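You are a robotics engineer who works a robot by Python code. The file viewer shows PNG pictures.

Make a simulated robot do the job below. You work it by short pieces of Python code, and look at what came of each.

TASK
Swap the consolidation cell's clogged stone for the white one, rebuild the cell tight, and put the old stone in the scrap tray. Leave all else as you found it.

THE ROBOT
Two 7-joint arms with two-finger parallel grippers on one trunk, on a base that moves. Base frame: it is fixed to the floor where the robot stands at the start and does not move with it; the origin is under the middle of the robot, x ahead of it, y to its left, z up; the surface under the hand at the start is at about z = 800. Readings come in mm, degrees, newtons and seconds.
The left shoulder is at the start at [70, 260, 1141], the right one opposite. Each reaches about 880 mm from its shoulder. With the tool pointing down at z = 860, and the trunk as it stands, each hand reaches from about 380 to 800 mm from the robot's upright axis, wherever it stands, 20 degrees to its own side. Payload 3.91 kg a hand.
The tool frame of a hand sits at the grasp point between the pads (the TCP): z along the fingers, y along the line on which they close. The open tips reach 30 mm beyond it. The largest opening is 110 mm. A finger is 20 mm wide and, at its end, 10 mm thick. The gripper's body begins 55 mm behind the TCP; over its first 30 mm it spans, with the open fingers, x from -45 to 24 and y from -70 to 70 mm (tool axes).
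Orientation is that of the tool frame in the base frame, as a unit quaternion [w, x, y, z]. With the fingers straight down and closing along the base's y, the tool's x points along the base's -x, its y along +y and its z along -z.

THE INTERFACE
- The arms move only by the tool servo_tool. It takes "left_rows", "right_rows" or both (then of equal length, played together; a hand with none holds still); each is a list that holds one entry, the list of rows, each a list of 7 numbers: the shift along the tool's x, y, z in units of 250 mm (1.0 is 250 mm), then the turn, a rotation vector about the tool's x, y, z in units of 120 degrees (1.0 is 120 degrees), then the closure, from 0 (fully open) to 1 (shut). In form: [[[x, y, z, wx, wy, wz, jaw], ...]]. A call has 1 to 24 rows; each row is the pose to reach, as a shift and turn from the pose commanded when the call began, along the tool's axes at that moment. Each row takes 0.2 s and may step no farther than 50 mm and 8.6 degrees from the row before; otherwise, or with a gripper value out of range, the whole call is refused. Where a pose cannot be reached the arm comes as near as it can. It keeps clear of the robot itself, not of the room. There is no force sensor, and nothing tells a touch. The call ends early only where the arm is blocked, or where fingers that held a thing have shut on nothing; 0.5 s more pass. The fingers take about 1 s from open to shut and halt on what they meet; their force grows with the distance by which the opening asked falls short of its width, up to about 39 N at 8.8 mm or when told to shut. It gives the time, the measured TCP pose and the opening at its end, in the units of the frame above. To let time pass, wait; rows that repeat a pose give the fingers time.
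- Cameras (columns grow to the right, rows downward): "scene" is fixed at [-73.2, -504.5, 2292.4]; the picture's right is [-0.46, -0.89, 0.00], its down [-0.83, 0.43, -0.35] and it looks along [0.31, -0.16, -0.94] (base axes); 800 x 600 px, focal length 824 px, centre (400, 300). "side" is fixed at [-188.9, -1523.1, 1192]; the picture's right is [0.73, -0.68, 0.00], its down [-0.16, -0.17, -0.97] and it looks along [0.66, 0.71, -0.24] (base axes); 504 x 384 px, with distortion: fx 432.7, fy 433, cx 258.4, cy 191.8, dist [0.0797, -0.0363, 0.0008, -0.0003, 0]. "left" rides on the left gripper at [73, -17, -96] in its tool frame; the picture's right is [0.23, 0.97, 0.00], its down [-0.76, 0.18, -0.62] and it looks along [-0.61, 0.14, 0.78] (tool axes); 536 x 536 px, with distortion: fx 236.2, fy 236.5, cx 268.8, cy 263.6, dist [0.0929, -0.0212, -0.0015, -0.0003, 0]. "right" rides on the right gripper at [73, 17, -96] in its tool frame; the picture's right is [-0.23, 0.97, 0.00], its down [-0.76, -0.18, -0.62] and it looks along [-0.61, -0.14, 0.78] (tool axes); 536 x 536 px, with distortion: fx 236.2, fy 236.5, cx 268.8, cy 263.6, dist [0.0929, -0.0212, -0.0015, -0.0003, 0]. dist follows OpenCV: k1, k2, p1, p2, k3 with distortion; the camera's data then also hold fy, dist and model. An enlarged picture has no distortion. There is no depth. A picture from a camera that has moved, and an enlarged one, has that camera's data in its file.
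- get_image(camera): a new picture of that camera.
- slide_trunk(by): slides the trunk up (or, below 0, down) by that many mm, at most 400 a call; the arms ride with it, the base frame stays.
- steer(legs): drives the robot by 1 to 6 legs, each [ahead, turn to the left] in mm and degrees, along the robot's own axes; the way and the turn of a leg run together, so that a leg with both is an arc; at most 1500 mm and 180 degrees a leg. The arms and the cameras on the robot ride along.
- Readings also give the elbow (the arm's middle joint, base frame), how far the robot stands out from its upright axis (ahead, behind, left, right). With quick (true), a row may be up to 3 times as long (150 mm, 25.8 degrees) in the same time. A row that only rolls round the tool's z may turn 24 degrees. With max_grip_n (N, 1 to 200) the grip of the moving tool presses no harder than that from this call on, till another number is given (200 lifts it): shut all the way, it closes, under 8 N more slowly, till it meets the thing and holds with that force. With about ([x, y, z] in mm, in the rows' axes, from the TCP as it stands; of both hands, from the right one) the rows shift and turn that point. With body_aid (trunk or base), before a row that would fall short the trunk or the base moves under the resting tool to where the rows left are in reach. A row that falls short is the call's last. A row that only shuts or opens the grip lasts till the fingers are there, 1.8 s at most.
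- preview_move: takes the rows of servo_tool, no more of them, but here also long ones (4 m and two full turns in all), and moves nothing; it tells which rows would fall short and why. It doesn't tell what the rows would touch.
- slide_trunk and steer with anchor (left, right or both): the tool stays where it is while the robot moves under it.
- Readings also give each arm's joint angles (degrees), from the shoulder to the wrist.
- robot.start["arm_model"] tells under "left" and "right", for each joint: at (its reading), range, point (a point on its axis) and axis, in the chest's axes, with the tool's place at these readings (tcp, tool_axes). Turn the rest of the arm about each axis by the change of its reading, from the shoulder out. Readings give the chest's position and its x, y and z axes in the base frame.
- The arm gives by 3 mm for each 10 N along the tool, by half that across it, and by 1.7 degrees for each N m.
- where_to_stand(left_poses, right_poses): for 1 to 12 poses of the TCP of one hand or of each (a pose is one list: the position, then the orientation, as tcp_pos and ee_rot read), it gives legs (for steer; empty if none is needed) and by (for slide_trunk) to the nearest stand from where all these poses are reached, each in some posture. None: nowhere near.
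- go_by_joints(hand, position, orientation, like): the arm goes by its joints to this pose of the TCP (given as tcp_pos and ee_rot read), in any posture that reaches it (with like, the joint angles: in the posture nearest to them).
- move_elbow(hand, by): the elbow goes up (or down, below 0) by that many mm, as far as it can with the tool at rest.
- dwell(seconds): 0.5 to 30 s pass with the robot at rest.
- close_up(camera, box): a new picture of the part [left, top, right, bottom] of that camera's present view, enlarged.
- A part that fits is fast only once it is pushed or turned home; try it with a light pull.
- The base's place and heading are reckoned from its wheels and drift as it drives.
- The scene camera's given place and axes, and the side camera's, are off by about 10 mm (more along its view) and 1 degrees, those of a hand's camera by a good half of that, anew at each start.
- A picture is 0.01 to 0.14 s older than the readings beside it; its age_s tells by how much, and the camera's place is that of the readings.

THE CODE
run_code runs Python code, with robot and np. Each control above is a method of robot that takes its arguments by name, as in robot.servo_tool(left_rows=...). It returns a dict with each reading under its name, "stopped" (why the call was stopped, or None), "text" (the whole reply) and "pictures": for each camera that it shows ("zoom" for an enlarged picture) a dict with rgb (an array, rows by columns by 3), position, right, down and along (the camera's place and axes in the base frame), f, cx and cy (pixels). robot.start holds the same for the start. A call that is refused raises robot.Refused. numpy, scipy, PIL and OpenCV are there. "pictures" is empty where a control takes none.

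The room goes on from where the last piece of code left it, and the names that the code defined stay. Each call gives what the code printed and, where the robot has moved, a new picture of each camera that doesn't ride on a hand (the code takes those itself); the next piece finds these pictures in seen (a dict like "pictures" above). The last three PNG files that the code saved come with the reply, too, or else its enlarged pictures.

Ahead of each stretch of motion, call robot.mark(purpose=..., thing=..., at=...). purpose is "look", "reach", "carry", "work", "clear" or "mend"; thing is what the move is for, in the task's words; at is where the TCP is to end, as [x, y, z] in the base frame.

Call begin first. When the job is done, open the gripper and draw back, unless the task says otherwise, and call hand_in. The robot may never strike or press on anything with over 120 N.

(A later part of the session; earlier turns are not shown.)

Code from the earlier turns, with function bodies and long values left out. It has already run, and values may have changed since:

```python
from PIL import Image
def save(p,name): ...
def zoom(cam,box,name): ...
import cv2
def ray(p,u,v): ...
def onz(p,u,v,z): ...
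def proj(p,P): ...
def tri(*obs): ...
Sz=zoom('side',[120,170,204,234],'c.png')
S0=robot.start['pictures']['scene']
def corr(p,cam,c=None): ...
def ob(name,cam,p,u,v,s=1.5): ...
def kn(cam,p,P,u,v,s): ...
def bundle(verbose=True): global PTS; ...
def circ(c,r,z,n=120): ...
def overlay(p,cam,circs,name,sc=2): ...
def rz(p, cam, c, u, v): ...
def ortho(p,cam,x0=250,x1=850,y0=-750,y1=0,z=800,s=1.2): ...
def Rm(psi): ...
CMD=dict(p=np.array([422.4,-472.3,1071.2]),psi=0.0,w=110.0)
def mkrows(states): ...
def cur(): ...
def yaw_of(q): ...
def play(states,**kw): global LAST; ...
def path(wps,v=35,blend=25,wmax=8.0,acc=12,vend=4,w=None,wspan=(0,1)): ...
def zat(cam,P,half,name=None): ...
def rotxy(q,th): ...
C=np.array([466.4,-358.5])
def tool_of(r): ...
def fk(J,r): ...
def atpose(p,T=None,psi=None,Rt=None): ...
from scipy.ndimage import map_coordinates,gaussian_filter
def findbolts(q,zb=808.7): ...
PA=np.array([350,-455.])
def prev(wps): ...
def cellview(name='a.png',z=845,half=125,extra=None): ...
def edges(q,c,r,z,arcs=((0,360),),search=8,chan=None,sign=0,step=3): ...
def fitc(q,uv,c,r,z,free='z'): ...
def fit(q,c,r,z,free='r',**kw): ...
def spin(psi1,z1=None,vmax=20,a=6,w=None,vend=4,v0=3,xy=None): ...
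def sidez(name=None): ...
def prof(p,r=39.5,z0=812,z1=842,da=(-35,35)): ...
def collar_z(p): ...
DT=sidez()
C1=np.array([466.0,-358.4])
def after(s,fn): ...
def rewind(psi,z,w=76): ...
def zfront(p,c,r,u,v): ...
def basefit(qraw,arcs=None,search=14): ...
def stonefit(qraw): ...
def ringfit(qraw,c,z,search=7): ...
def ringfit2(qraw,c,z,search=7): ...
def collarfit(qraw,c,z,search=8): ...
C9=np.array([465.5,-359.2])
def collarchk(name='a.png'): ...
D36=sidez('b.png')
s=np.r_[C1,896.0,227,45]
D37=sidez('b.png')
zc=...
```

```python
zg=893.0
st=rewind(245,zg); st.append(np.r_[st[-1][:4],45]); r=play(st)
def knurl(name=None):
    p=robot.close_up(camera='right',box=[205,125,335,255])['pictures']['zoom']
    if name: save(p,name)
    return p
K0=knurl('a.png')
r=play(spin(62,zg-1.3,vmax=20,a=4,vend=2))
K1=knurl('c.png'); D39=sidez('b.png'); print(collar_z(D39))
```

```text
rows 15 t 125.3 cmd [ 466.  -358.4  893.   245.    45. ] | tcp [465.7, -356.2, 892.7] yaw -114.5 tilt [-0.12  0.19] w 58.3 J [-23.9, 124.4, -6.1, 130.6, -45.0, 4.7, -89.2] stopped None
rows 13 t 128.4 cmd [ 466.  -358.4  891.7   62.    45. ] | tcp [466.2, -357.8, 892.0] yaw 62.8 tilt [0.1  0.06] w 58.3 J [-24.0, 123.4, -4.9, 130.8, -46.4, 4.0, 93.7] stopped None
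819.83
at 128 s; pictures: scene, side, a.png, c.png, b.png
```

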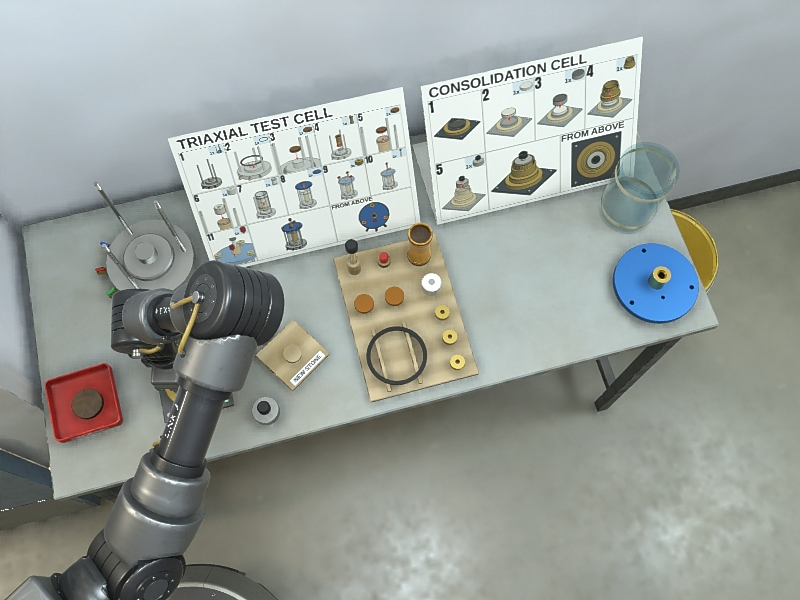

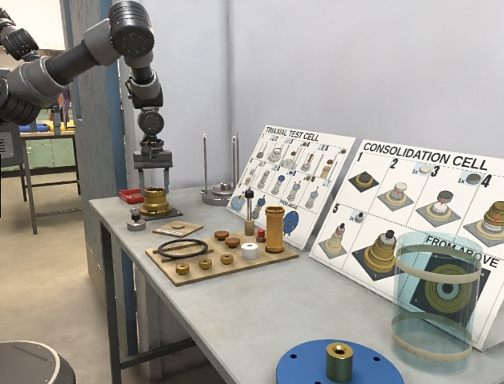

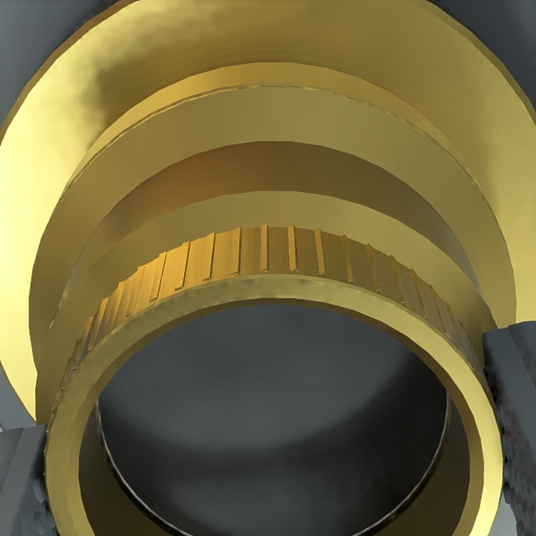

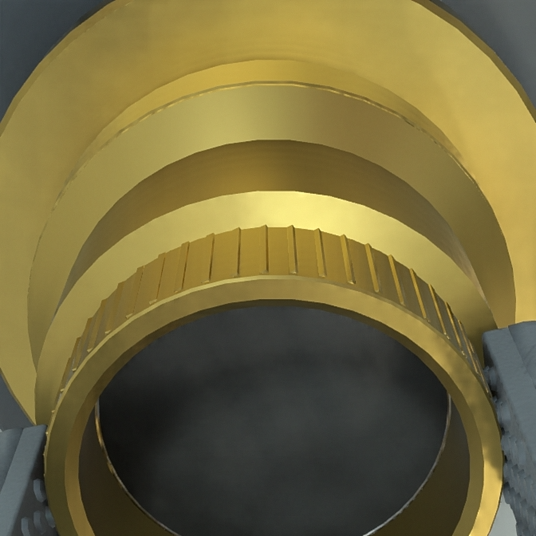

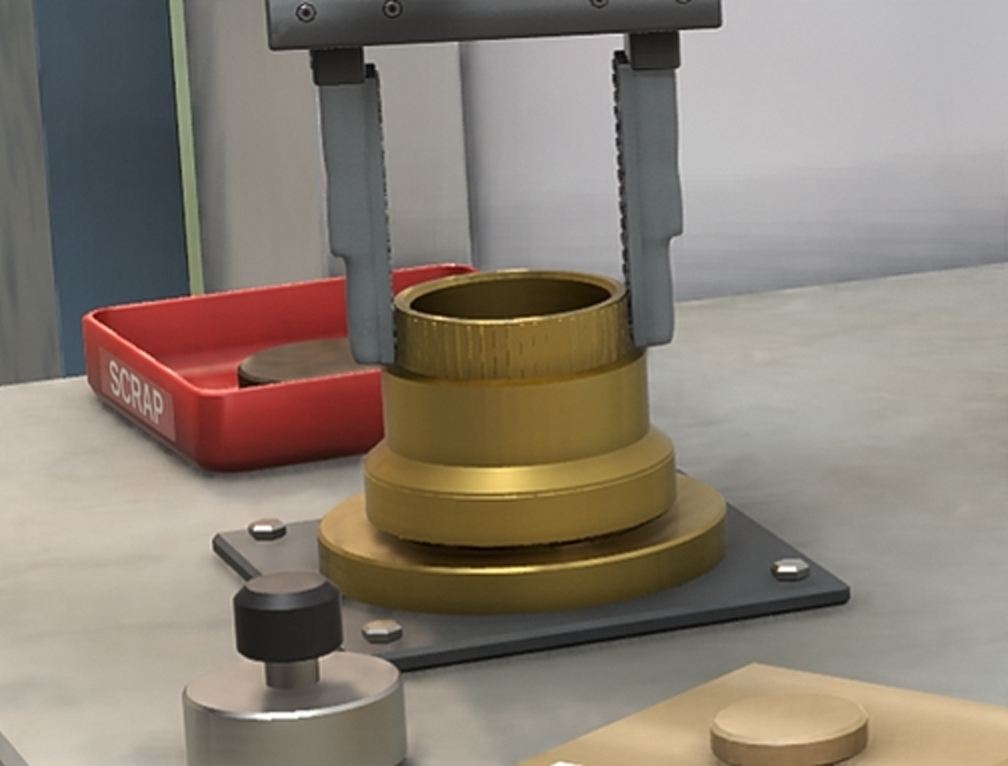

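```python
r=play([np.r_[C1,891.7,p,45] for p in (59.5,57,54.5,52)])
K2=knurl('c.png'); D40=sidez('b.png'); print(collar_z(D40))
```

```text
rows 4 t 129.6 cmd [ 466.  -358.4  891.7   52.    45. ] | tcp [466.3, -357.6, 892.0] yaw 52.7 tilt [0.21 0.1 ] w 58.2 J [-24.1, 123.2, -4.7, 130.7, -46.7, 4.0, 103.7] stopped None
819.79
at 130 s; pictures: scene, side, c.png, b.png
```

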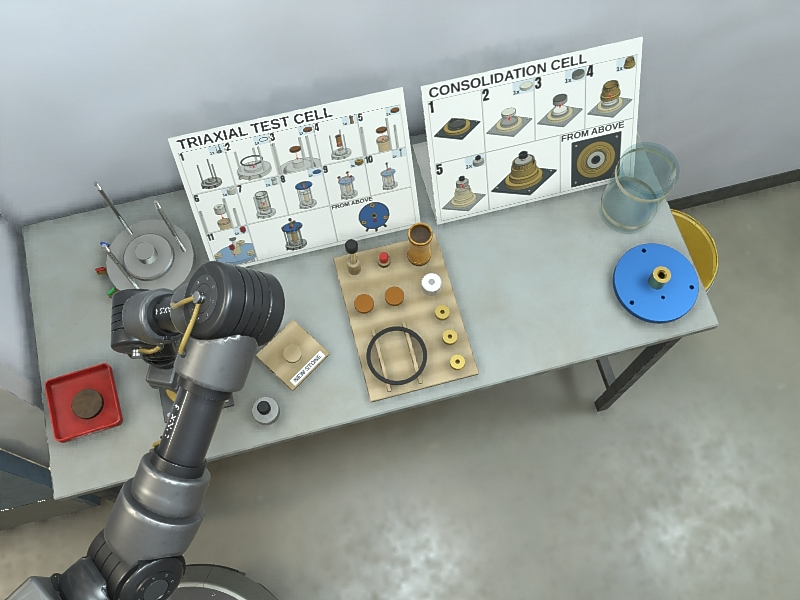

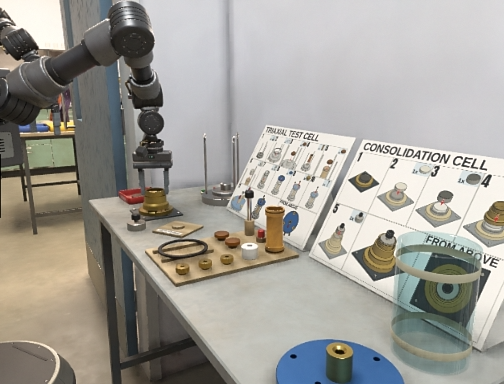

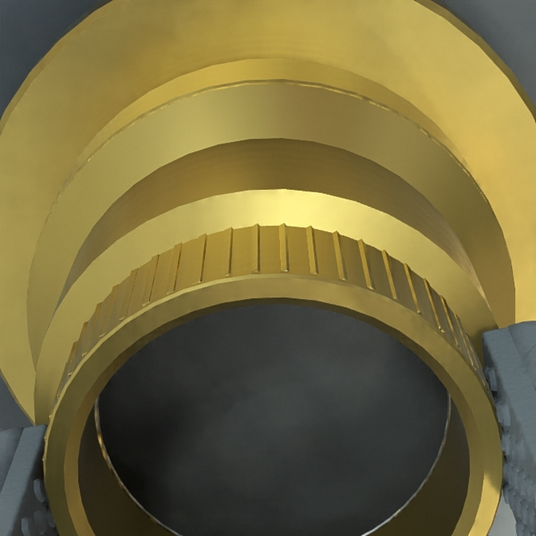

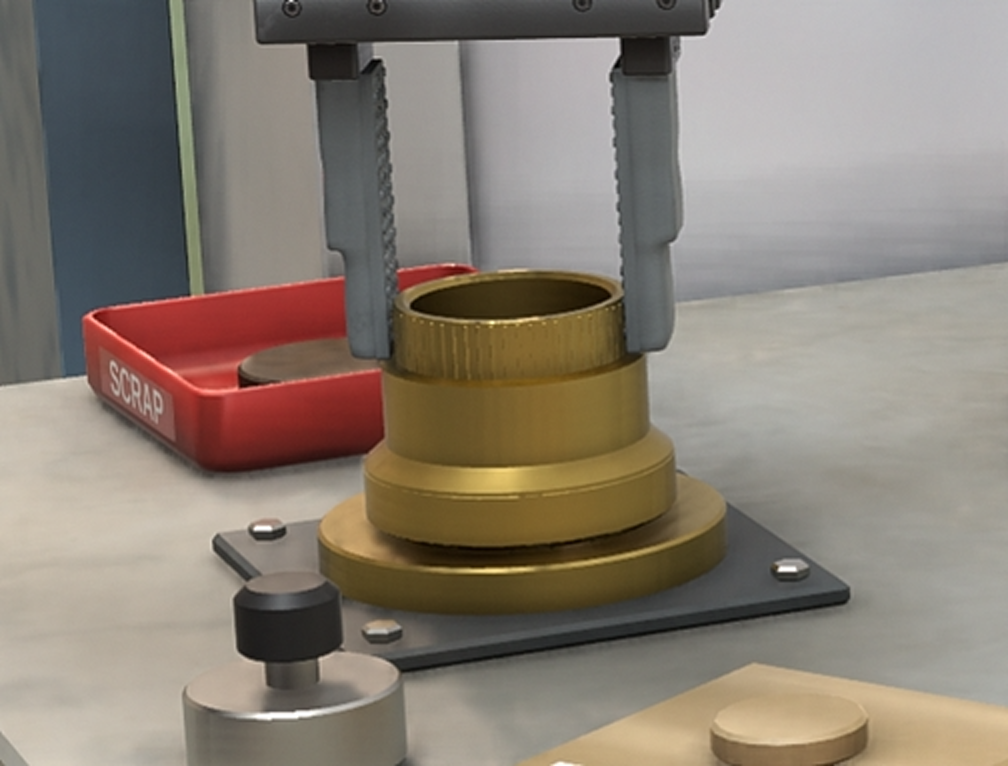

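```python
r=play([np.r_[C1,891.7,p,45] for p in (50,48,46,44)])
K3=knurl('c.png'); D41=sidez('b.png'); print(collar_z(D41))
def kphase(p):
    q=corr(atpose(p,[0,0,0],0),'right'); A=np.radians(np.arange(140,195,0.1)); g=np.asarray(p['rgb']).astype(float).mean(2); v=0
    for z in np.arange(-28,-20,0.5):
        uv=proj(q,np.stack([29.7*np.cos(A),29.7*np.sin(A),np.full(len(A),z)],1)); v=v+map_coordinates(g,[uv[:,1],uv[:,0]],order=1)
    v=np.abs(np.gradient(v)); v=(v-v.mean())*np.hanning(len(v)); Ns=np.arange(40,80); amp=[abs((v*np.exp(1j*N*A)).sum()) for N in Ns]
    return int(Ns[np.argmax(amp)]),round(float(np.degrees(np.angle((v*np.exp(1j*60*A)).sum()))/60),2)
print([kphase(k) for k in (K0,K1,K2,K3)])
```

```text
rows 4 t 130.6 cmd [ 466.  -358.4  891.7   44.    45. ] | tcp [466.7, -357.3, 892.0] yaw 46.3 tilt [0.32 0.14] w 58.2 J [-24.1, 123.1, -4.5, 130.7, -46.9, 4.0, 110.2] stopped None
819.8
[(59, 0.9), (58, 0.71), (58, 2.65), (57, 2.88)]
at 131 s; pictures: scene, side, c.png, b.png
```

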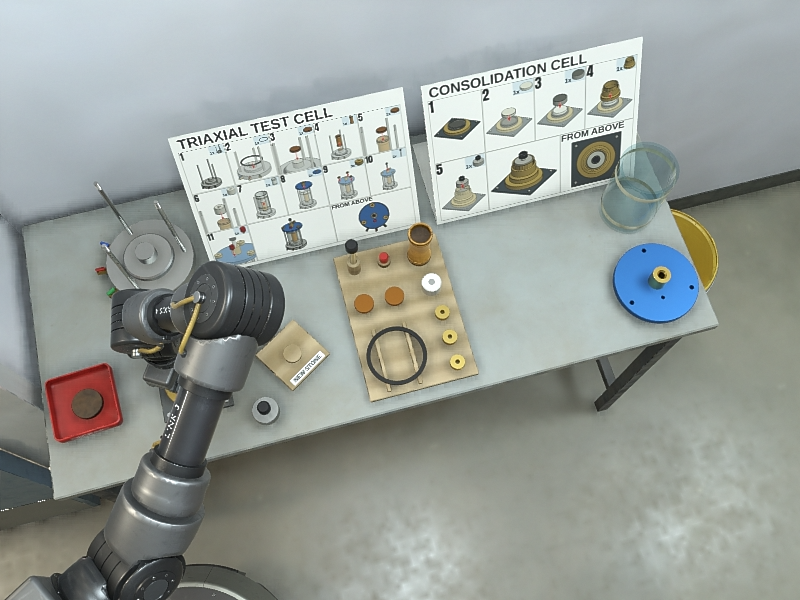

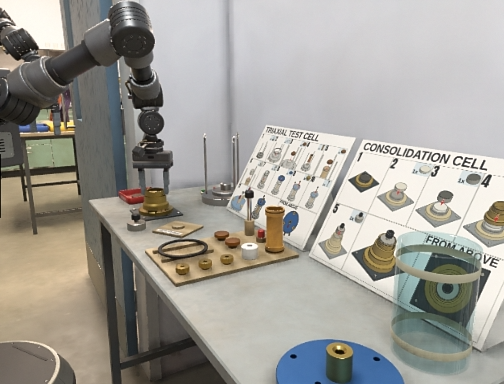

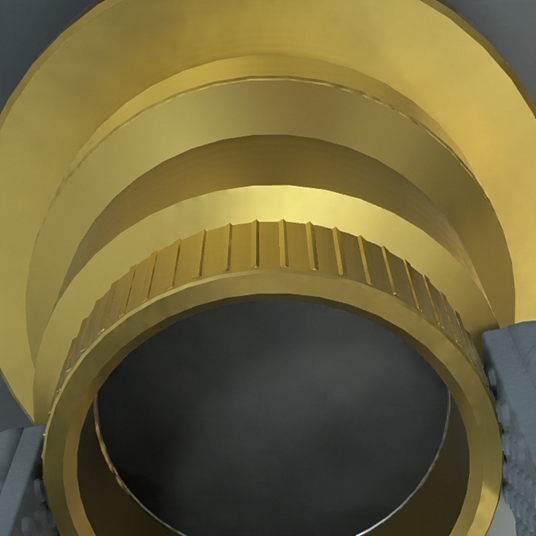

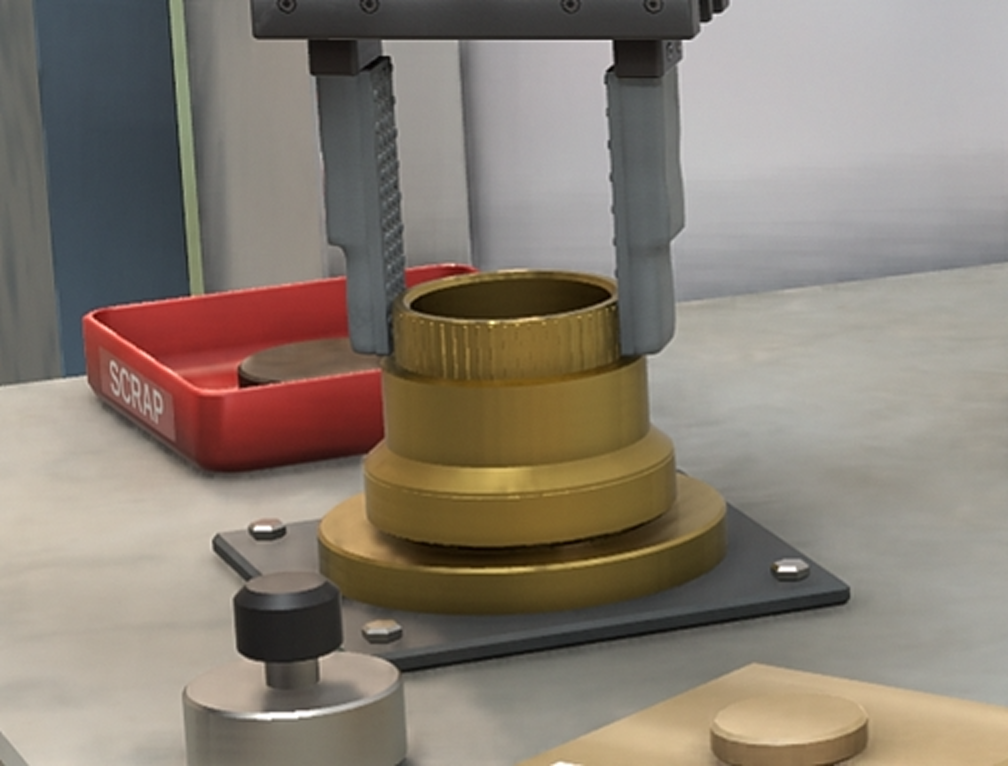

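```python
def facets(p):
    q=corr(atpose(p,[0,0,0],0),'right')
    uv=edges(q,np.array([0.,0.]),26.0,-18.6,arcs=((120,215),),chan=[1,.5,-1.5],sign=1,search=22,step=0.25)
    P=np.array([onz(q,*u,-18.6) for u in uv]); s=fitc(q,uv,[0,0],26,-18.6,'r')[0]
    A=np.arctan2(P[:,1]-s[1],P[:,0]-s[0])%(2*np.pi); rr=np.linalg.norm(P[:,:2]-s[:2],axis=1)-s[2]
    rr=np.clip(rr-np.polyval(np.polyfit(A,rr,4),A),-.15,.15)*np.hanning(len(A)); Ns=np.arange(20,80); F=np.array([(rr*np.exp(1j*N*A)).sum() for N in Ns]); i=np.argmax(abs(F))
    return Ns[i],round(abs(F[i]),2),{N:round(float(np.degrees(np.angle(F[N-20]))/N),2) for N in (36,40,48,64)}
for k in (K0,K1,K2,K3): print(facets(k))
ims=[cv2.resize(np.asarray(d['rgb']).astype(np.uint8)[150:285,170:350],None,fx=3,fy=3,interpolation=cv2.INTER_CUBIC) for d in (DT,D39,D40,D41)]
Image.fromarray(np.vstack([np.hstack(ims[:2]),np.hstack(ims[2:])])).save('a.png')
```

```text
(np.int64(23), np.float64(1.83), {36: -4.61, 40: 1.58, 48: -1.48, 64: 1.45})
(np.int64(41), np.float64(2.0), {36: 1.7, 40: 2.4, 48: -1.1, 64: 0.53})
(np.int64(42), np.float64(2.06), {36: 2.37, 40: 3.97, 48: -0.16, 64: 2.03})
(np.int64(38), np.float64(1.76), {36: 3.18, 40: 1.94, 48: -0.55, 64: -2.22})
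at 131 s; pictures: a.png
```

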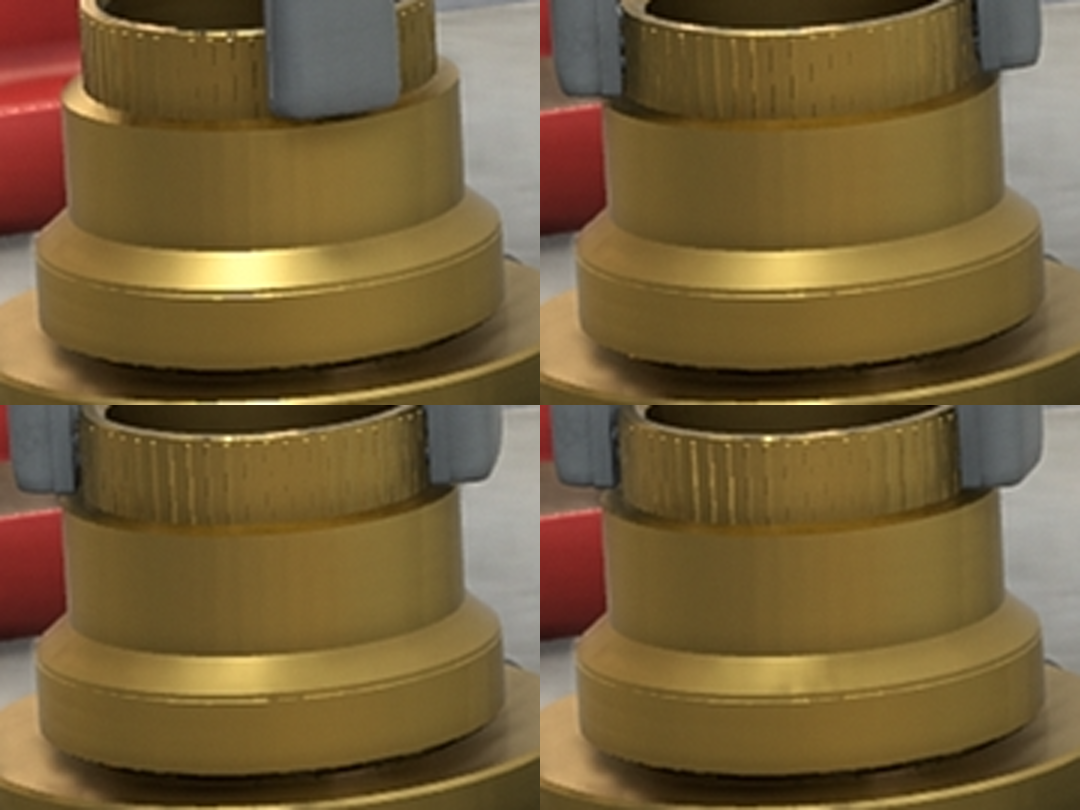

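```python
r=play([np.r_[C1,893.5,45.5,45],np.r_[C1,895.5,45.5,45]])
D42=sidez(); zc=collar_z(D42); print('under pull',zc); assert abs(zc-819.8)<0.15
r=play([np.r_[C1,895.5,45.5,78]])
t=prev([[*C1,928,46],[*PA,925,50],[*PA,857,50]]); print(t); assert 'every row' in t
robot.mark(purpose='reach',thing="the consolidation cell's loading cap",at=[*PA,855])
r=play(path([[*C1,935,46],[*PA,920,50],[*PA,858,50]],blend=20,v=32,acc=10,vend=2,w=46,wspan=(0.3,0.7)))
H43=atpose(zat('right',[*PA,825],90)); overlay(H43,'right',[(PA,24.5,818),(PA,9.5,842.5)],'a.png'); D43=sidez('b.png'); print(collar_z(D43))
S43=zat('scene',[*C,850],60,'c.png')
```

```text
rows 2 t 131.2 cmd [ 466.  -358.4  895.5   45.5   45. ] | tcp [466.7, -357.3, 892.0] yaw 46.3 tilt [0.17 0.2 ] w 57.9 J [-24.0, 123.1, -4.5, 130.8, -46.9, 4.0, 110.3] stopped None
under pull 819.81
rows 1 t 132.1 cmd [ 466.  -358.4  895.5   45.5   78. ] | tcp [464.9, -356.9, 896.3] yaw 45.8 tilt [0.27 0.24] w 77.9 J [-23.2, 123.3, -4.6, 131.0, -47.1, 4.5, 111.0] stopped None
every row is in reach
rows 12 t 134.9 cmd [ 350. -455.  858.   50.   46.] | tcp [348.9, -452.3, 858.2] yaw 50.1 tilt [-0.1   0.21] w 46.1 J [16.6, 117.9, -57.1, 137.0, -44.6, -5.7, 84.3] stopped None
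819.81
at 135 s; pictures: scene, side, a.png, b.png, c.png
```

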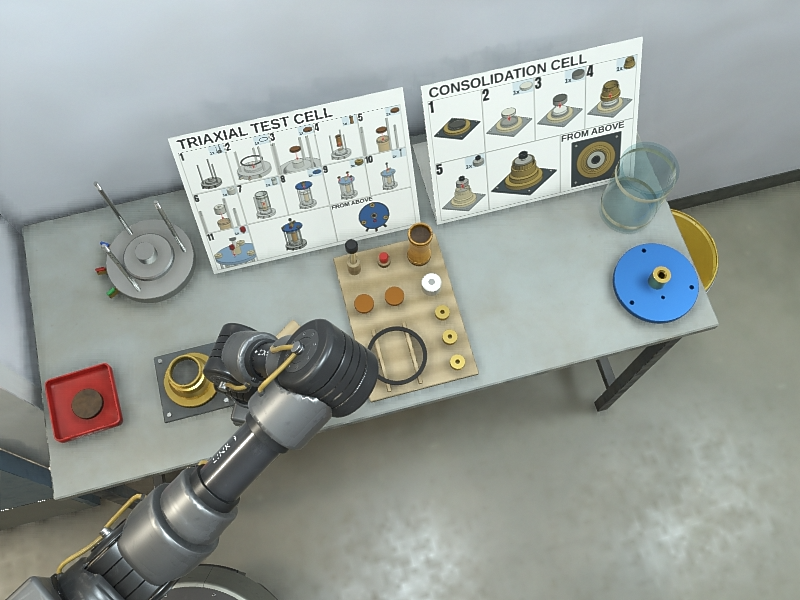

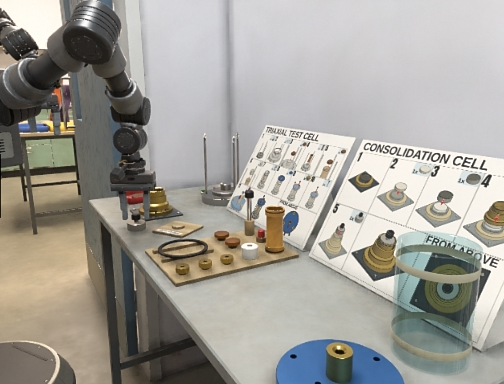

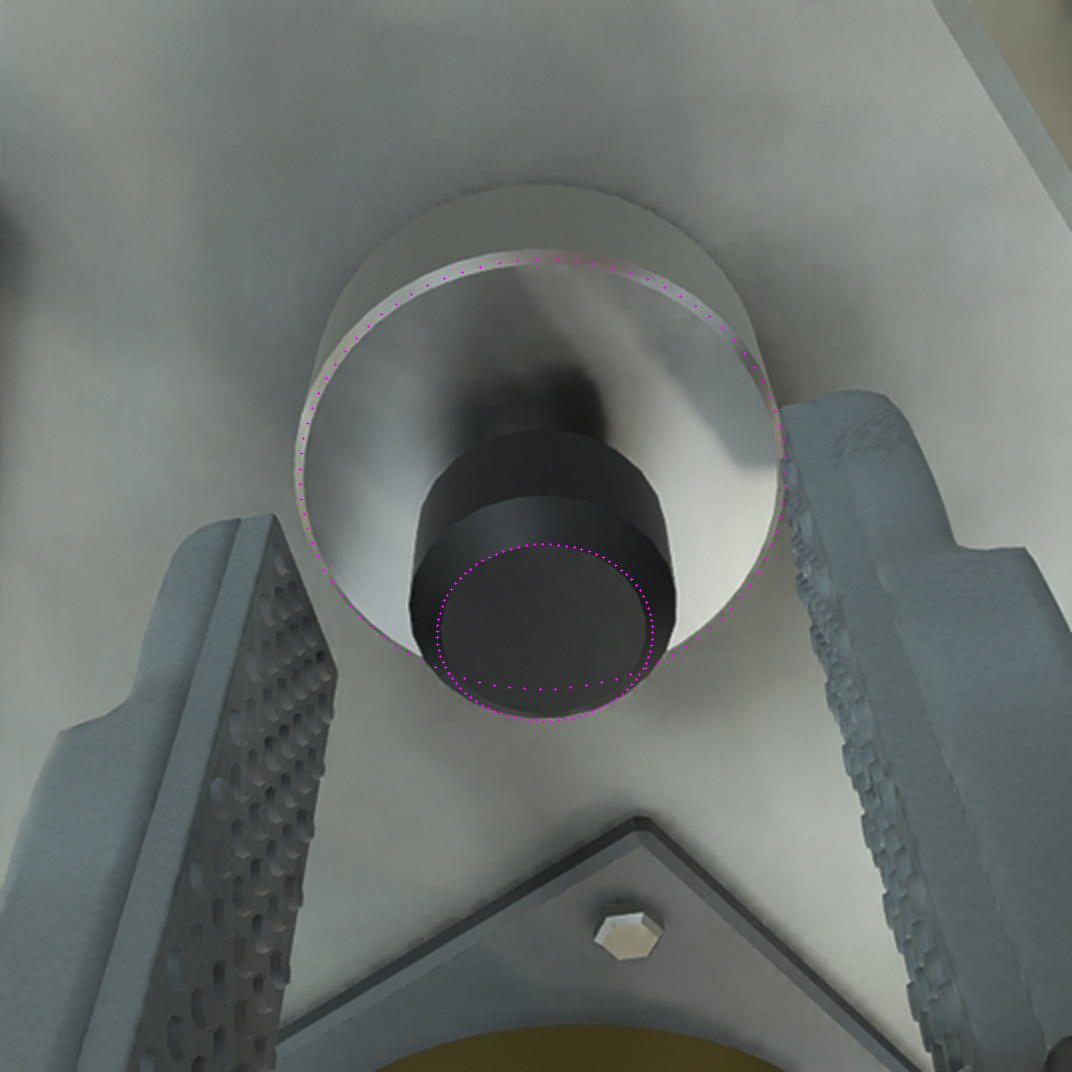

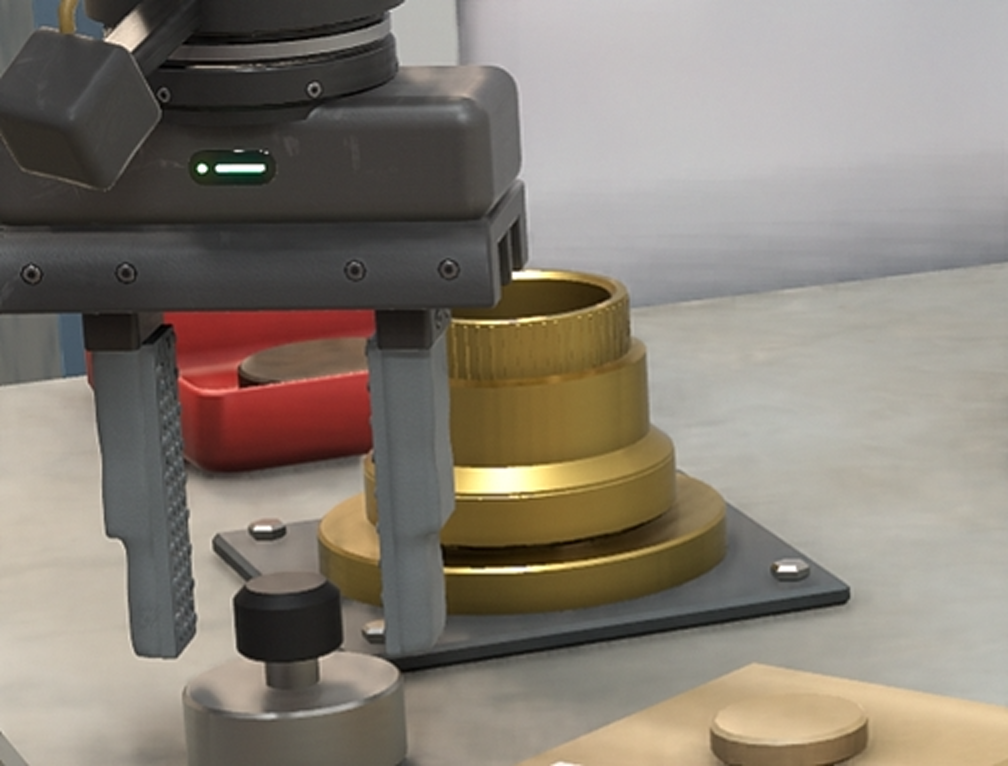

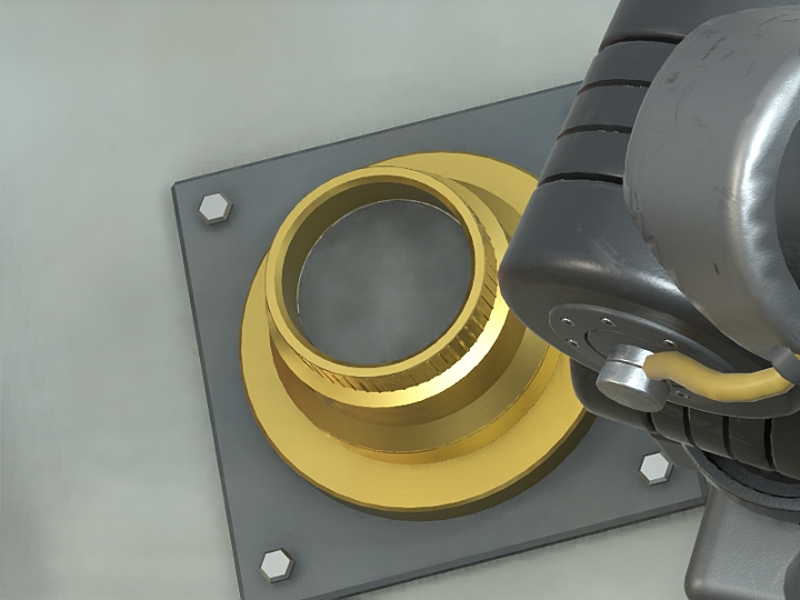

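```python
PA1=PA+[0.1,-0.2]
r=play([np.r_[PA1,855,50,38],np.r_[PA1,854.6,50,14]])
assert 21.5<r['right_gripper_width']<25
C10=np.array([465.9,-359.0])
robot.mark(purpose='carry',thing="the consolidation cell's loading cap",at=[*C1,911])
r=play(path([[*PA1,945,50],[*C10,958,60],[*C10,934,60]],blend=20,v=32,acc=9,vend=2))
H44=cellview(z=860,half=120); D44=sidez('b.png'); b=basefit(H44); print(b)
def capfit(qraw,c,z):
    q=corr(qraw,'right'); d=q['position'][:2]-c; a=np.degrees(np.arctan2(d[1],d[0]))
    uv=edges(q,c,24.7,z,arcs=((a-55,a+60),),chan=[1,.5,-1.5],sign=1,search=10,step=2); return fitc(q,uv,c,24.7,z,'r')
f=capfit(H44,C10,934-54.5); print(f)
overlay(H44,'right',[(f[0][:2],f[0][2],879.5),(b[0][:2],33.5,b[0][2]+42.3),(b[0][:2],29.5,b[0][2]+58.8),(C10,9,934-12.3)],'a.png')
```

```text
rows 2 t 135.7 cmd [ 350.1 -455.2  854.6   50.    14. ] | tcp [349.4, -453.3, 855.8] yaw 50.2 tilt [0.01 0.26] w 23.2 J [16.6, 117.6, -57.4, 136.8, -44.5, -5.9, 84.1] stopped None
rows 12 t 138.4 cmd [ 465.9 -359.   934.    60.    14. ] | tcp [464.8, -361.4, 935.3] yaw 60.2 tilt [-0.07  0.36] w 23.2 J [-15.2, 126.9, -7.7, 131.3, -47.8, 11.5, 96.1] stopped None
bolt offsets {'Bnl': array([0.68, 0.89]), 'Bfr': array([0.1 , 1.68])}
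(array([ 467.26, -357.02,  813.62]), 0.05, 93)
(array([ 464.99, -358.62,   25.95]), 0.02, 58)
at 138 s; pictures: scene, side, b.png, a.png
```

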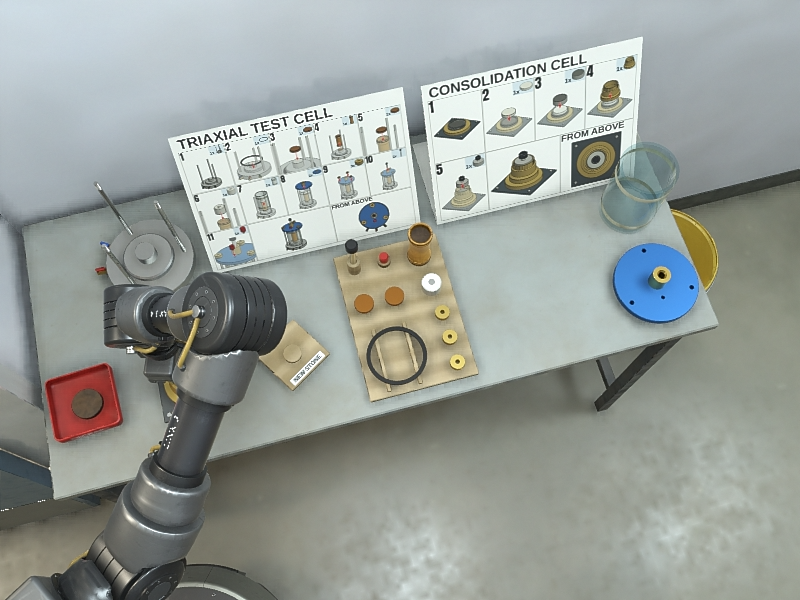

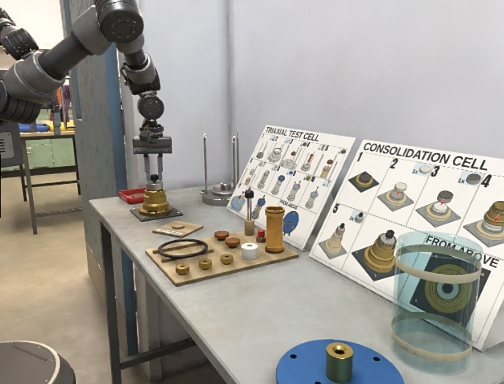

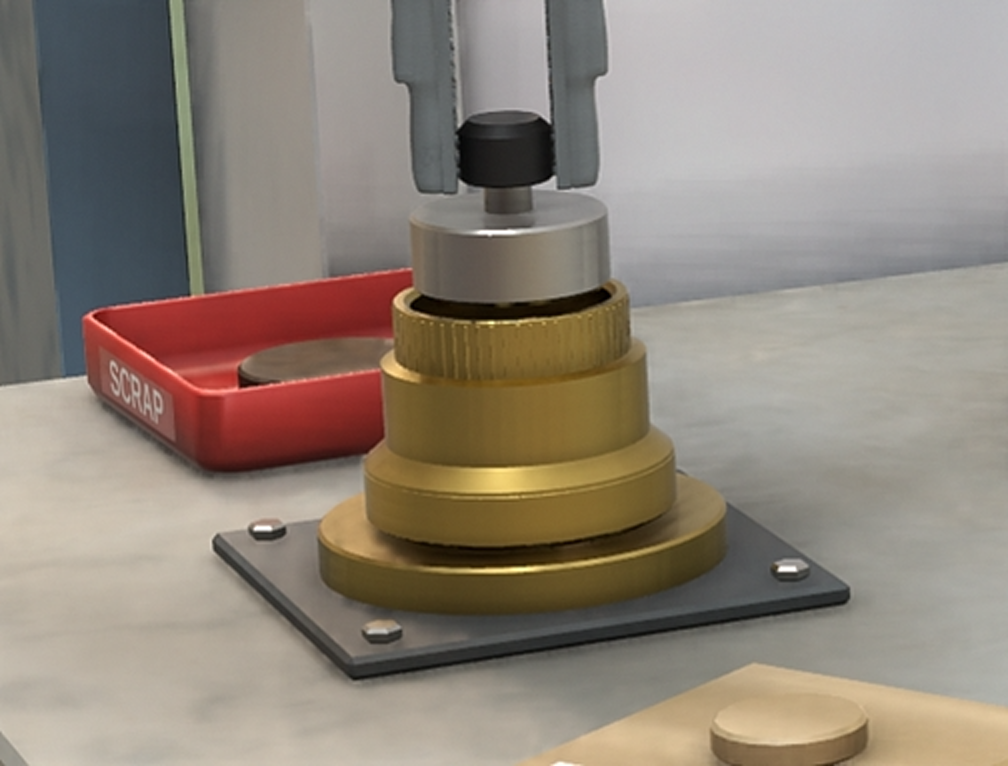

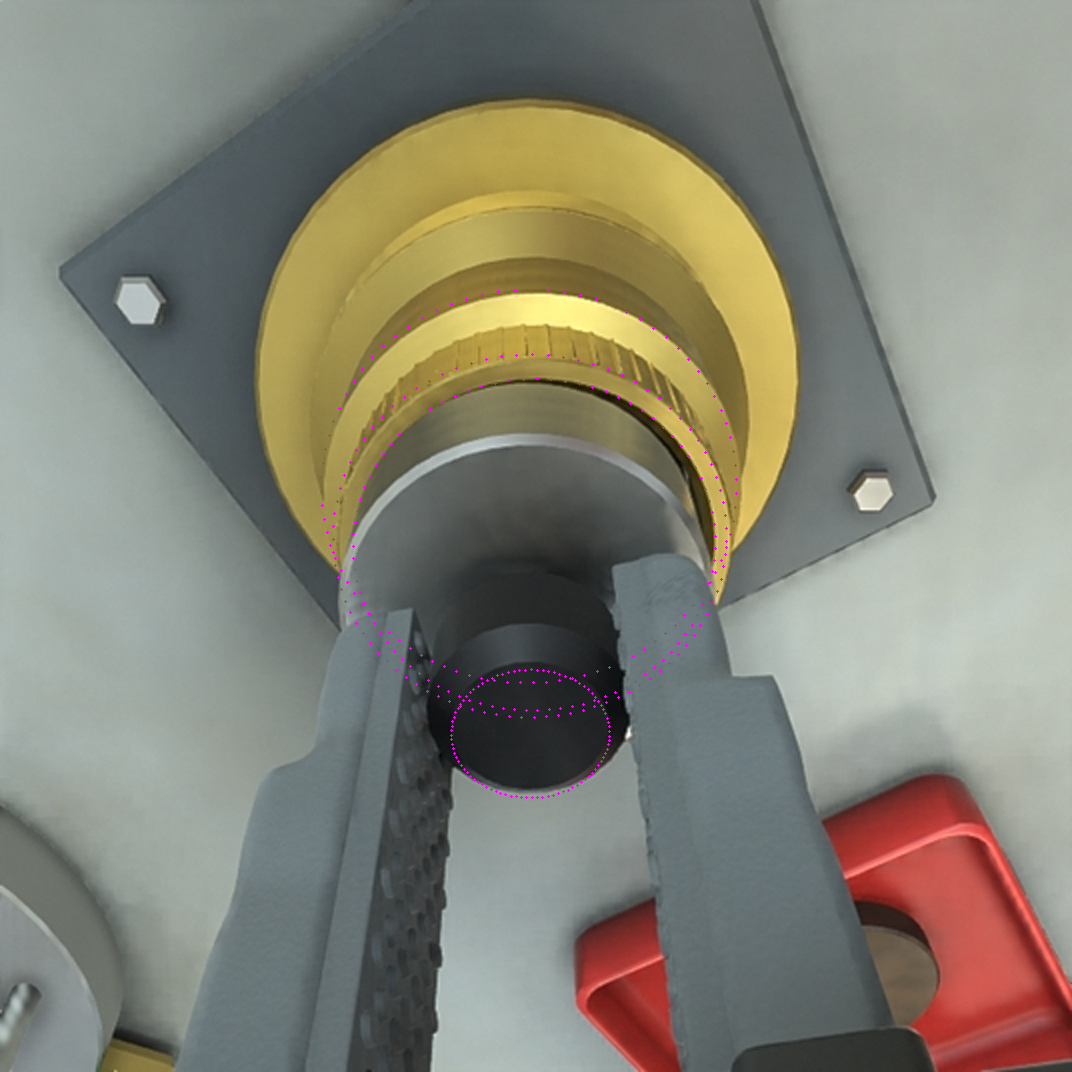

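```python
C11=np.array([466.8,-357.7])
r=play([np.r_[C11,z,60,14] for z in (932,928.5,925,921,916.5,912.5,910.2)])
H45=cellview(z=860,half=120); D45=sidez('b.png'); print(basefit(H45))
def warp_to(p,q):
    s=q['f']/p['f']; M=np.array([[s,0,q['cx']-s*p['cx']],[0,s,q['cy']-s*p['cy']]]); return cv2.warpAffine(np.asarray(p['rgb']).astype(np.uint8),M,q['rgb'].shape[1::-1])
def cmp(d,name):
    ims=[cv2.resize(i[40:320,150:370],None,fx=2.5,fy=2.5,interpolation=cv2.INTER_CUBIC) for i in (warp_to(Sz,d),np.asarray(d['rgb']).astype(np.uint8))]; Image.fromarray(np.hstack(ims)).save(name)
cmp(D45,'c.png')
```

```text
rows 7 t 140.1 cmd [ 466.8 -357.7  910.2   60.    14. ] | tcp [464.9, -356.6, 912.7] yaw 60.0 tilt [0.2  0.11] w 23.2 J [-19.9, 125.4, -6.3, 131.2, -46.8, 7.5, 96.6] stopped None
bolt offsets {'Bnl': array([ 0.79, -1.45]), 'Bfr': array([-0.96,  0.53])}
(array([ 467.48, -358.26,  811.72]), 0.04, 93)
at 140 s; pictures: scene, side, a.png, b.png, c.png
```

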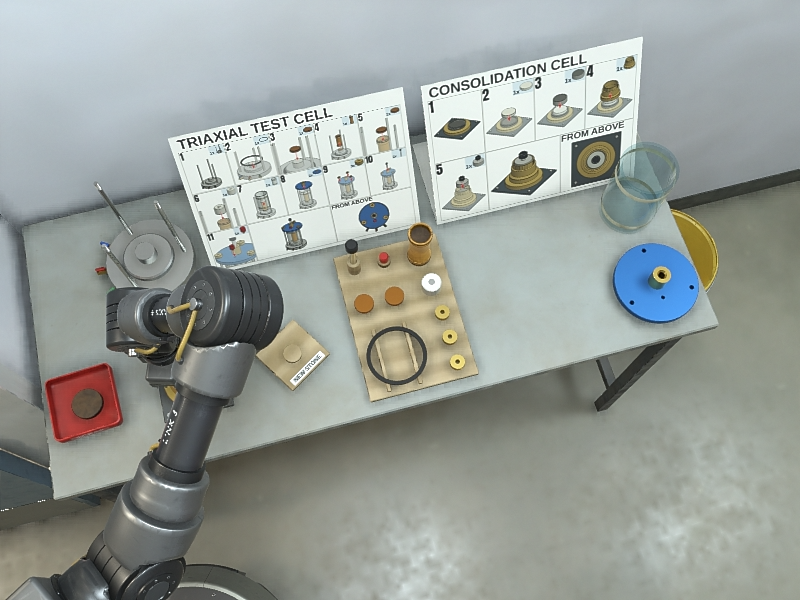

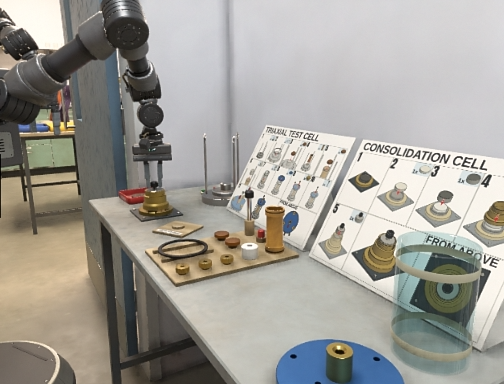

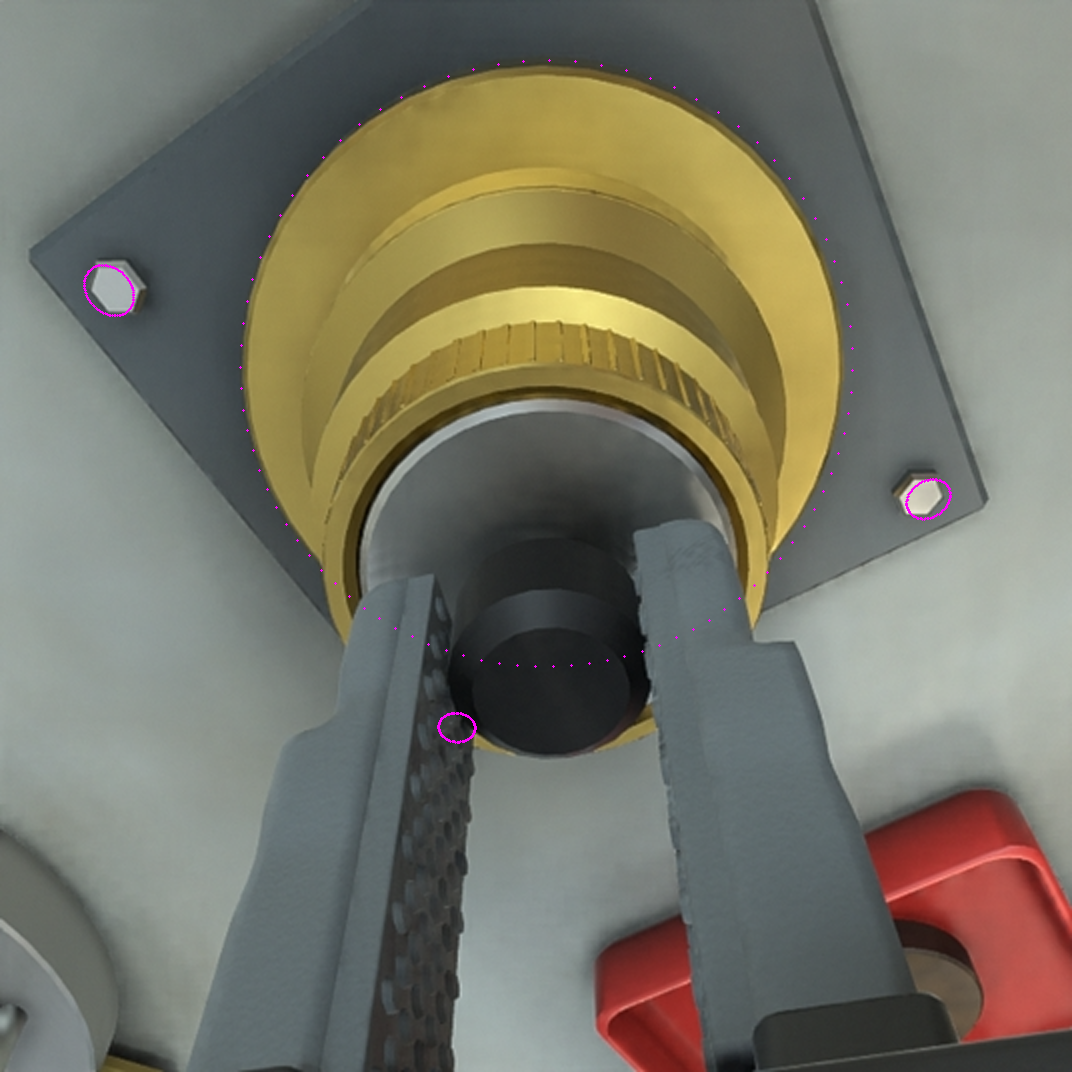

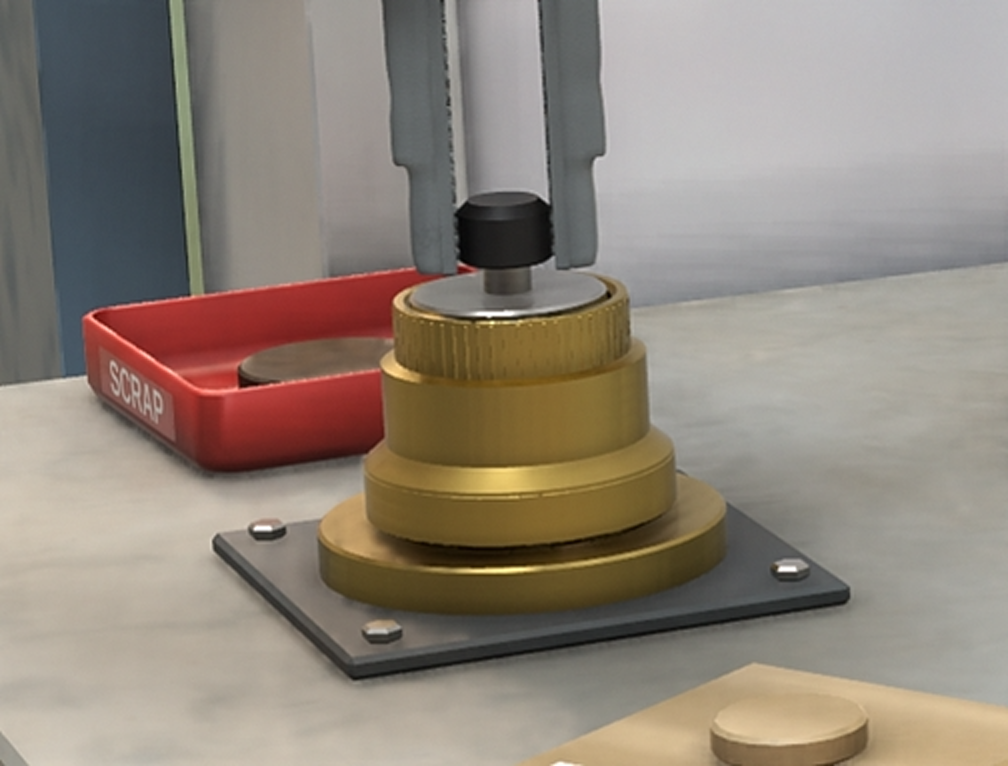

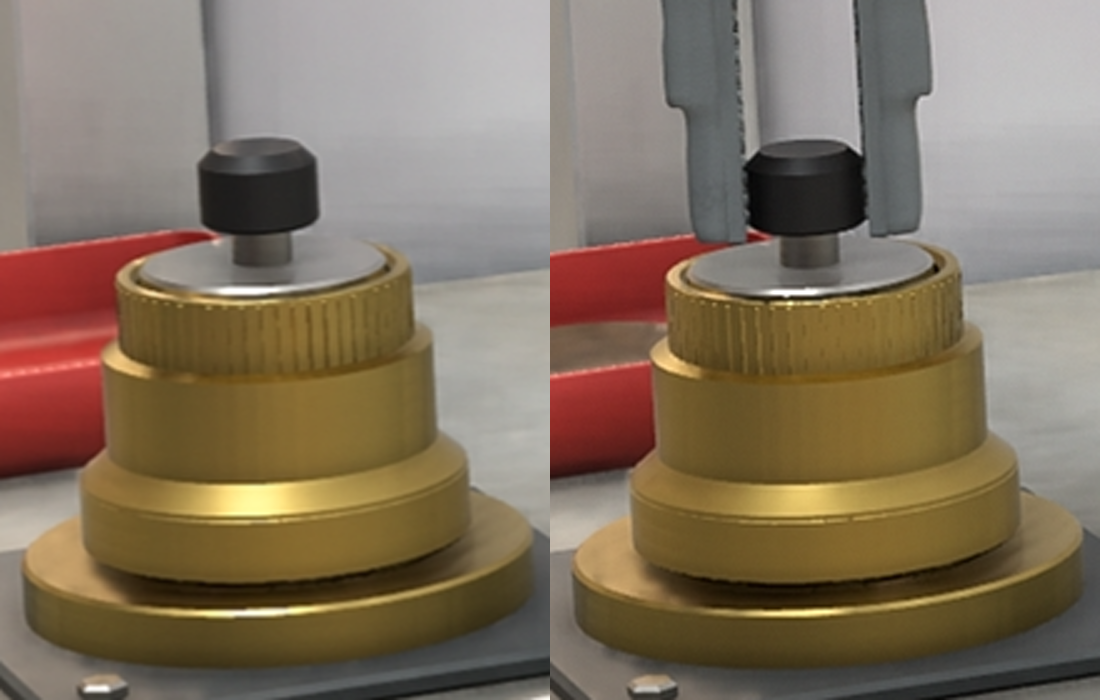

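```python
END=[425,-480,1040]
t=prev([[*C11,975,60],[*END,60]]); print(t); assert 'every row' in t
robot.mark(purpose='clear',thing="the consolidation cell",at=END)
s=np.r_[C11,910.2,60,50]
r=play([s]+after(s,lambda:path([[*C11,985,60],[*END,60]],blend=30,v=35,acc=11,w=110,wspan=(0.1,0.9))))
D46=sidez(); cmp(D46,'a.png'); print(collar_z(D46))
zoom('scene',[30,290,290,470],'b.png')
Sn=robot.get_image(camera='scene')['pictures']['scene']
Image.fromarray(np.clip(np.abs(Sn['rgb'].astype(int)-S0['rgb'].astype(int))*3,0,255).astype(np.uint8)).save('c.png')
```

```text
every row is in reach
rows 11 t 143.2 cmd [ 425. -480. 1040.   60.  110.] | tcp [424.4, -481.0, 1040.2] yaw 60.4 tilt [0.12 0.47] w 109.9 J [16.1, 134.6, -33.0, 121.9, -56.3, 30.2, 69.5] stopped None
819.8
at 143 s; pictures: scene, side, a.png, b.png, c.png
```

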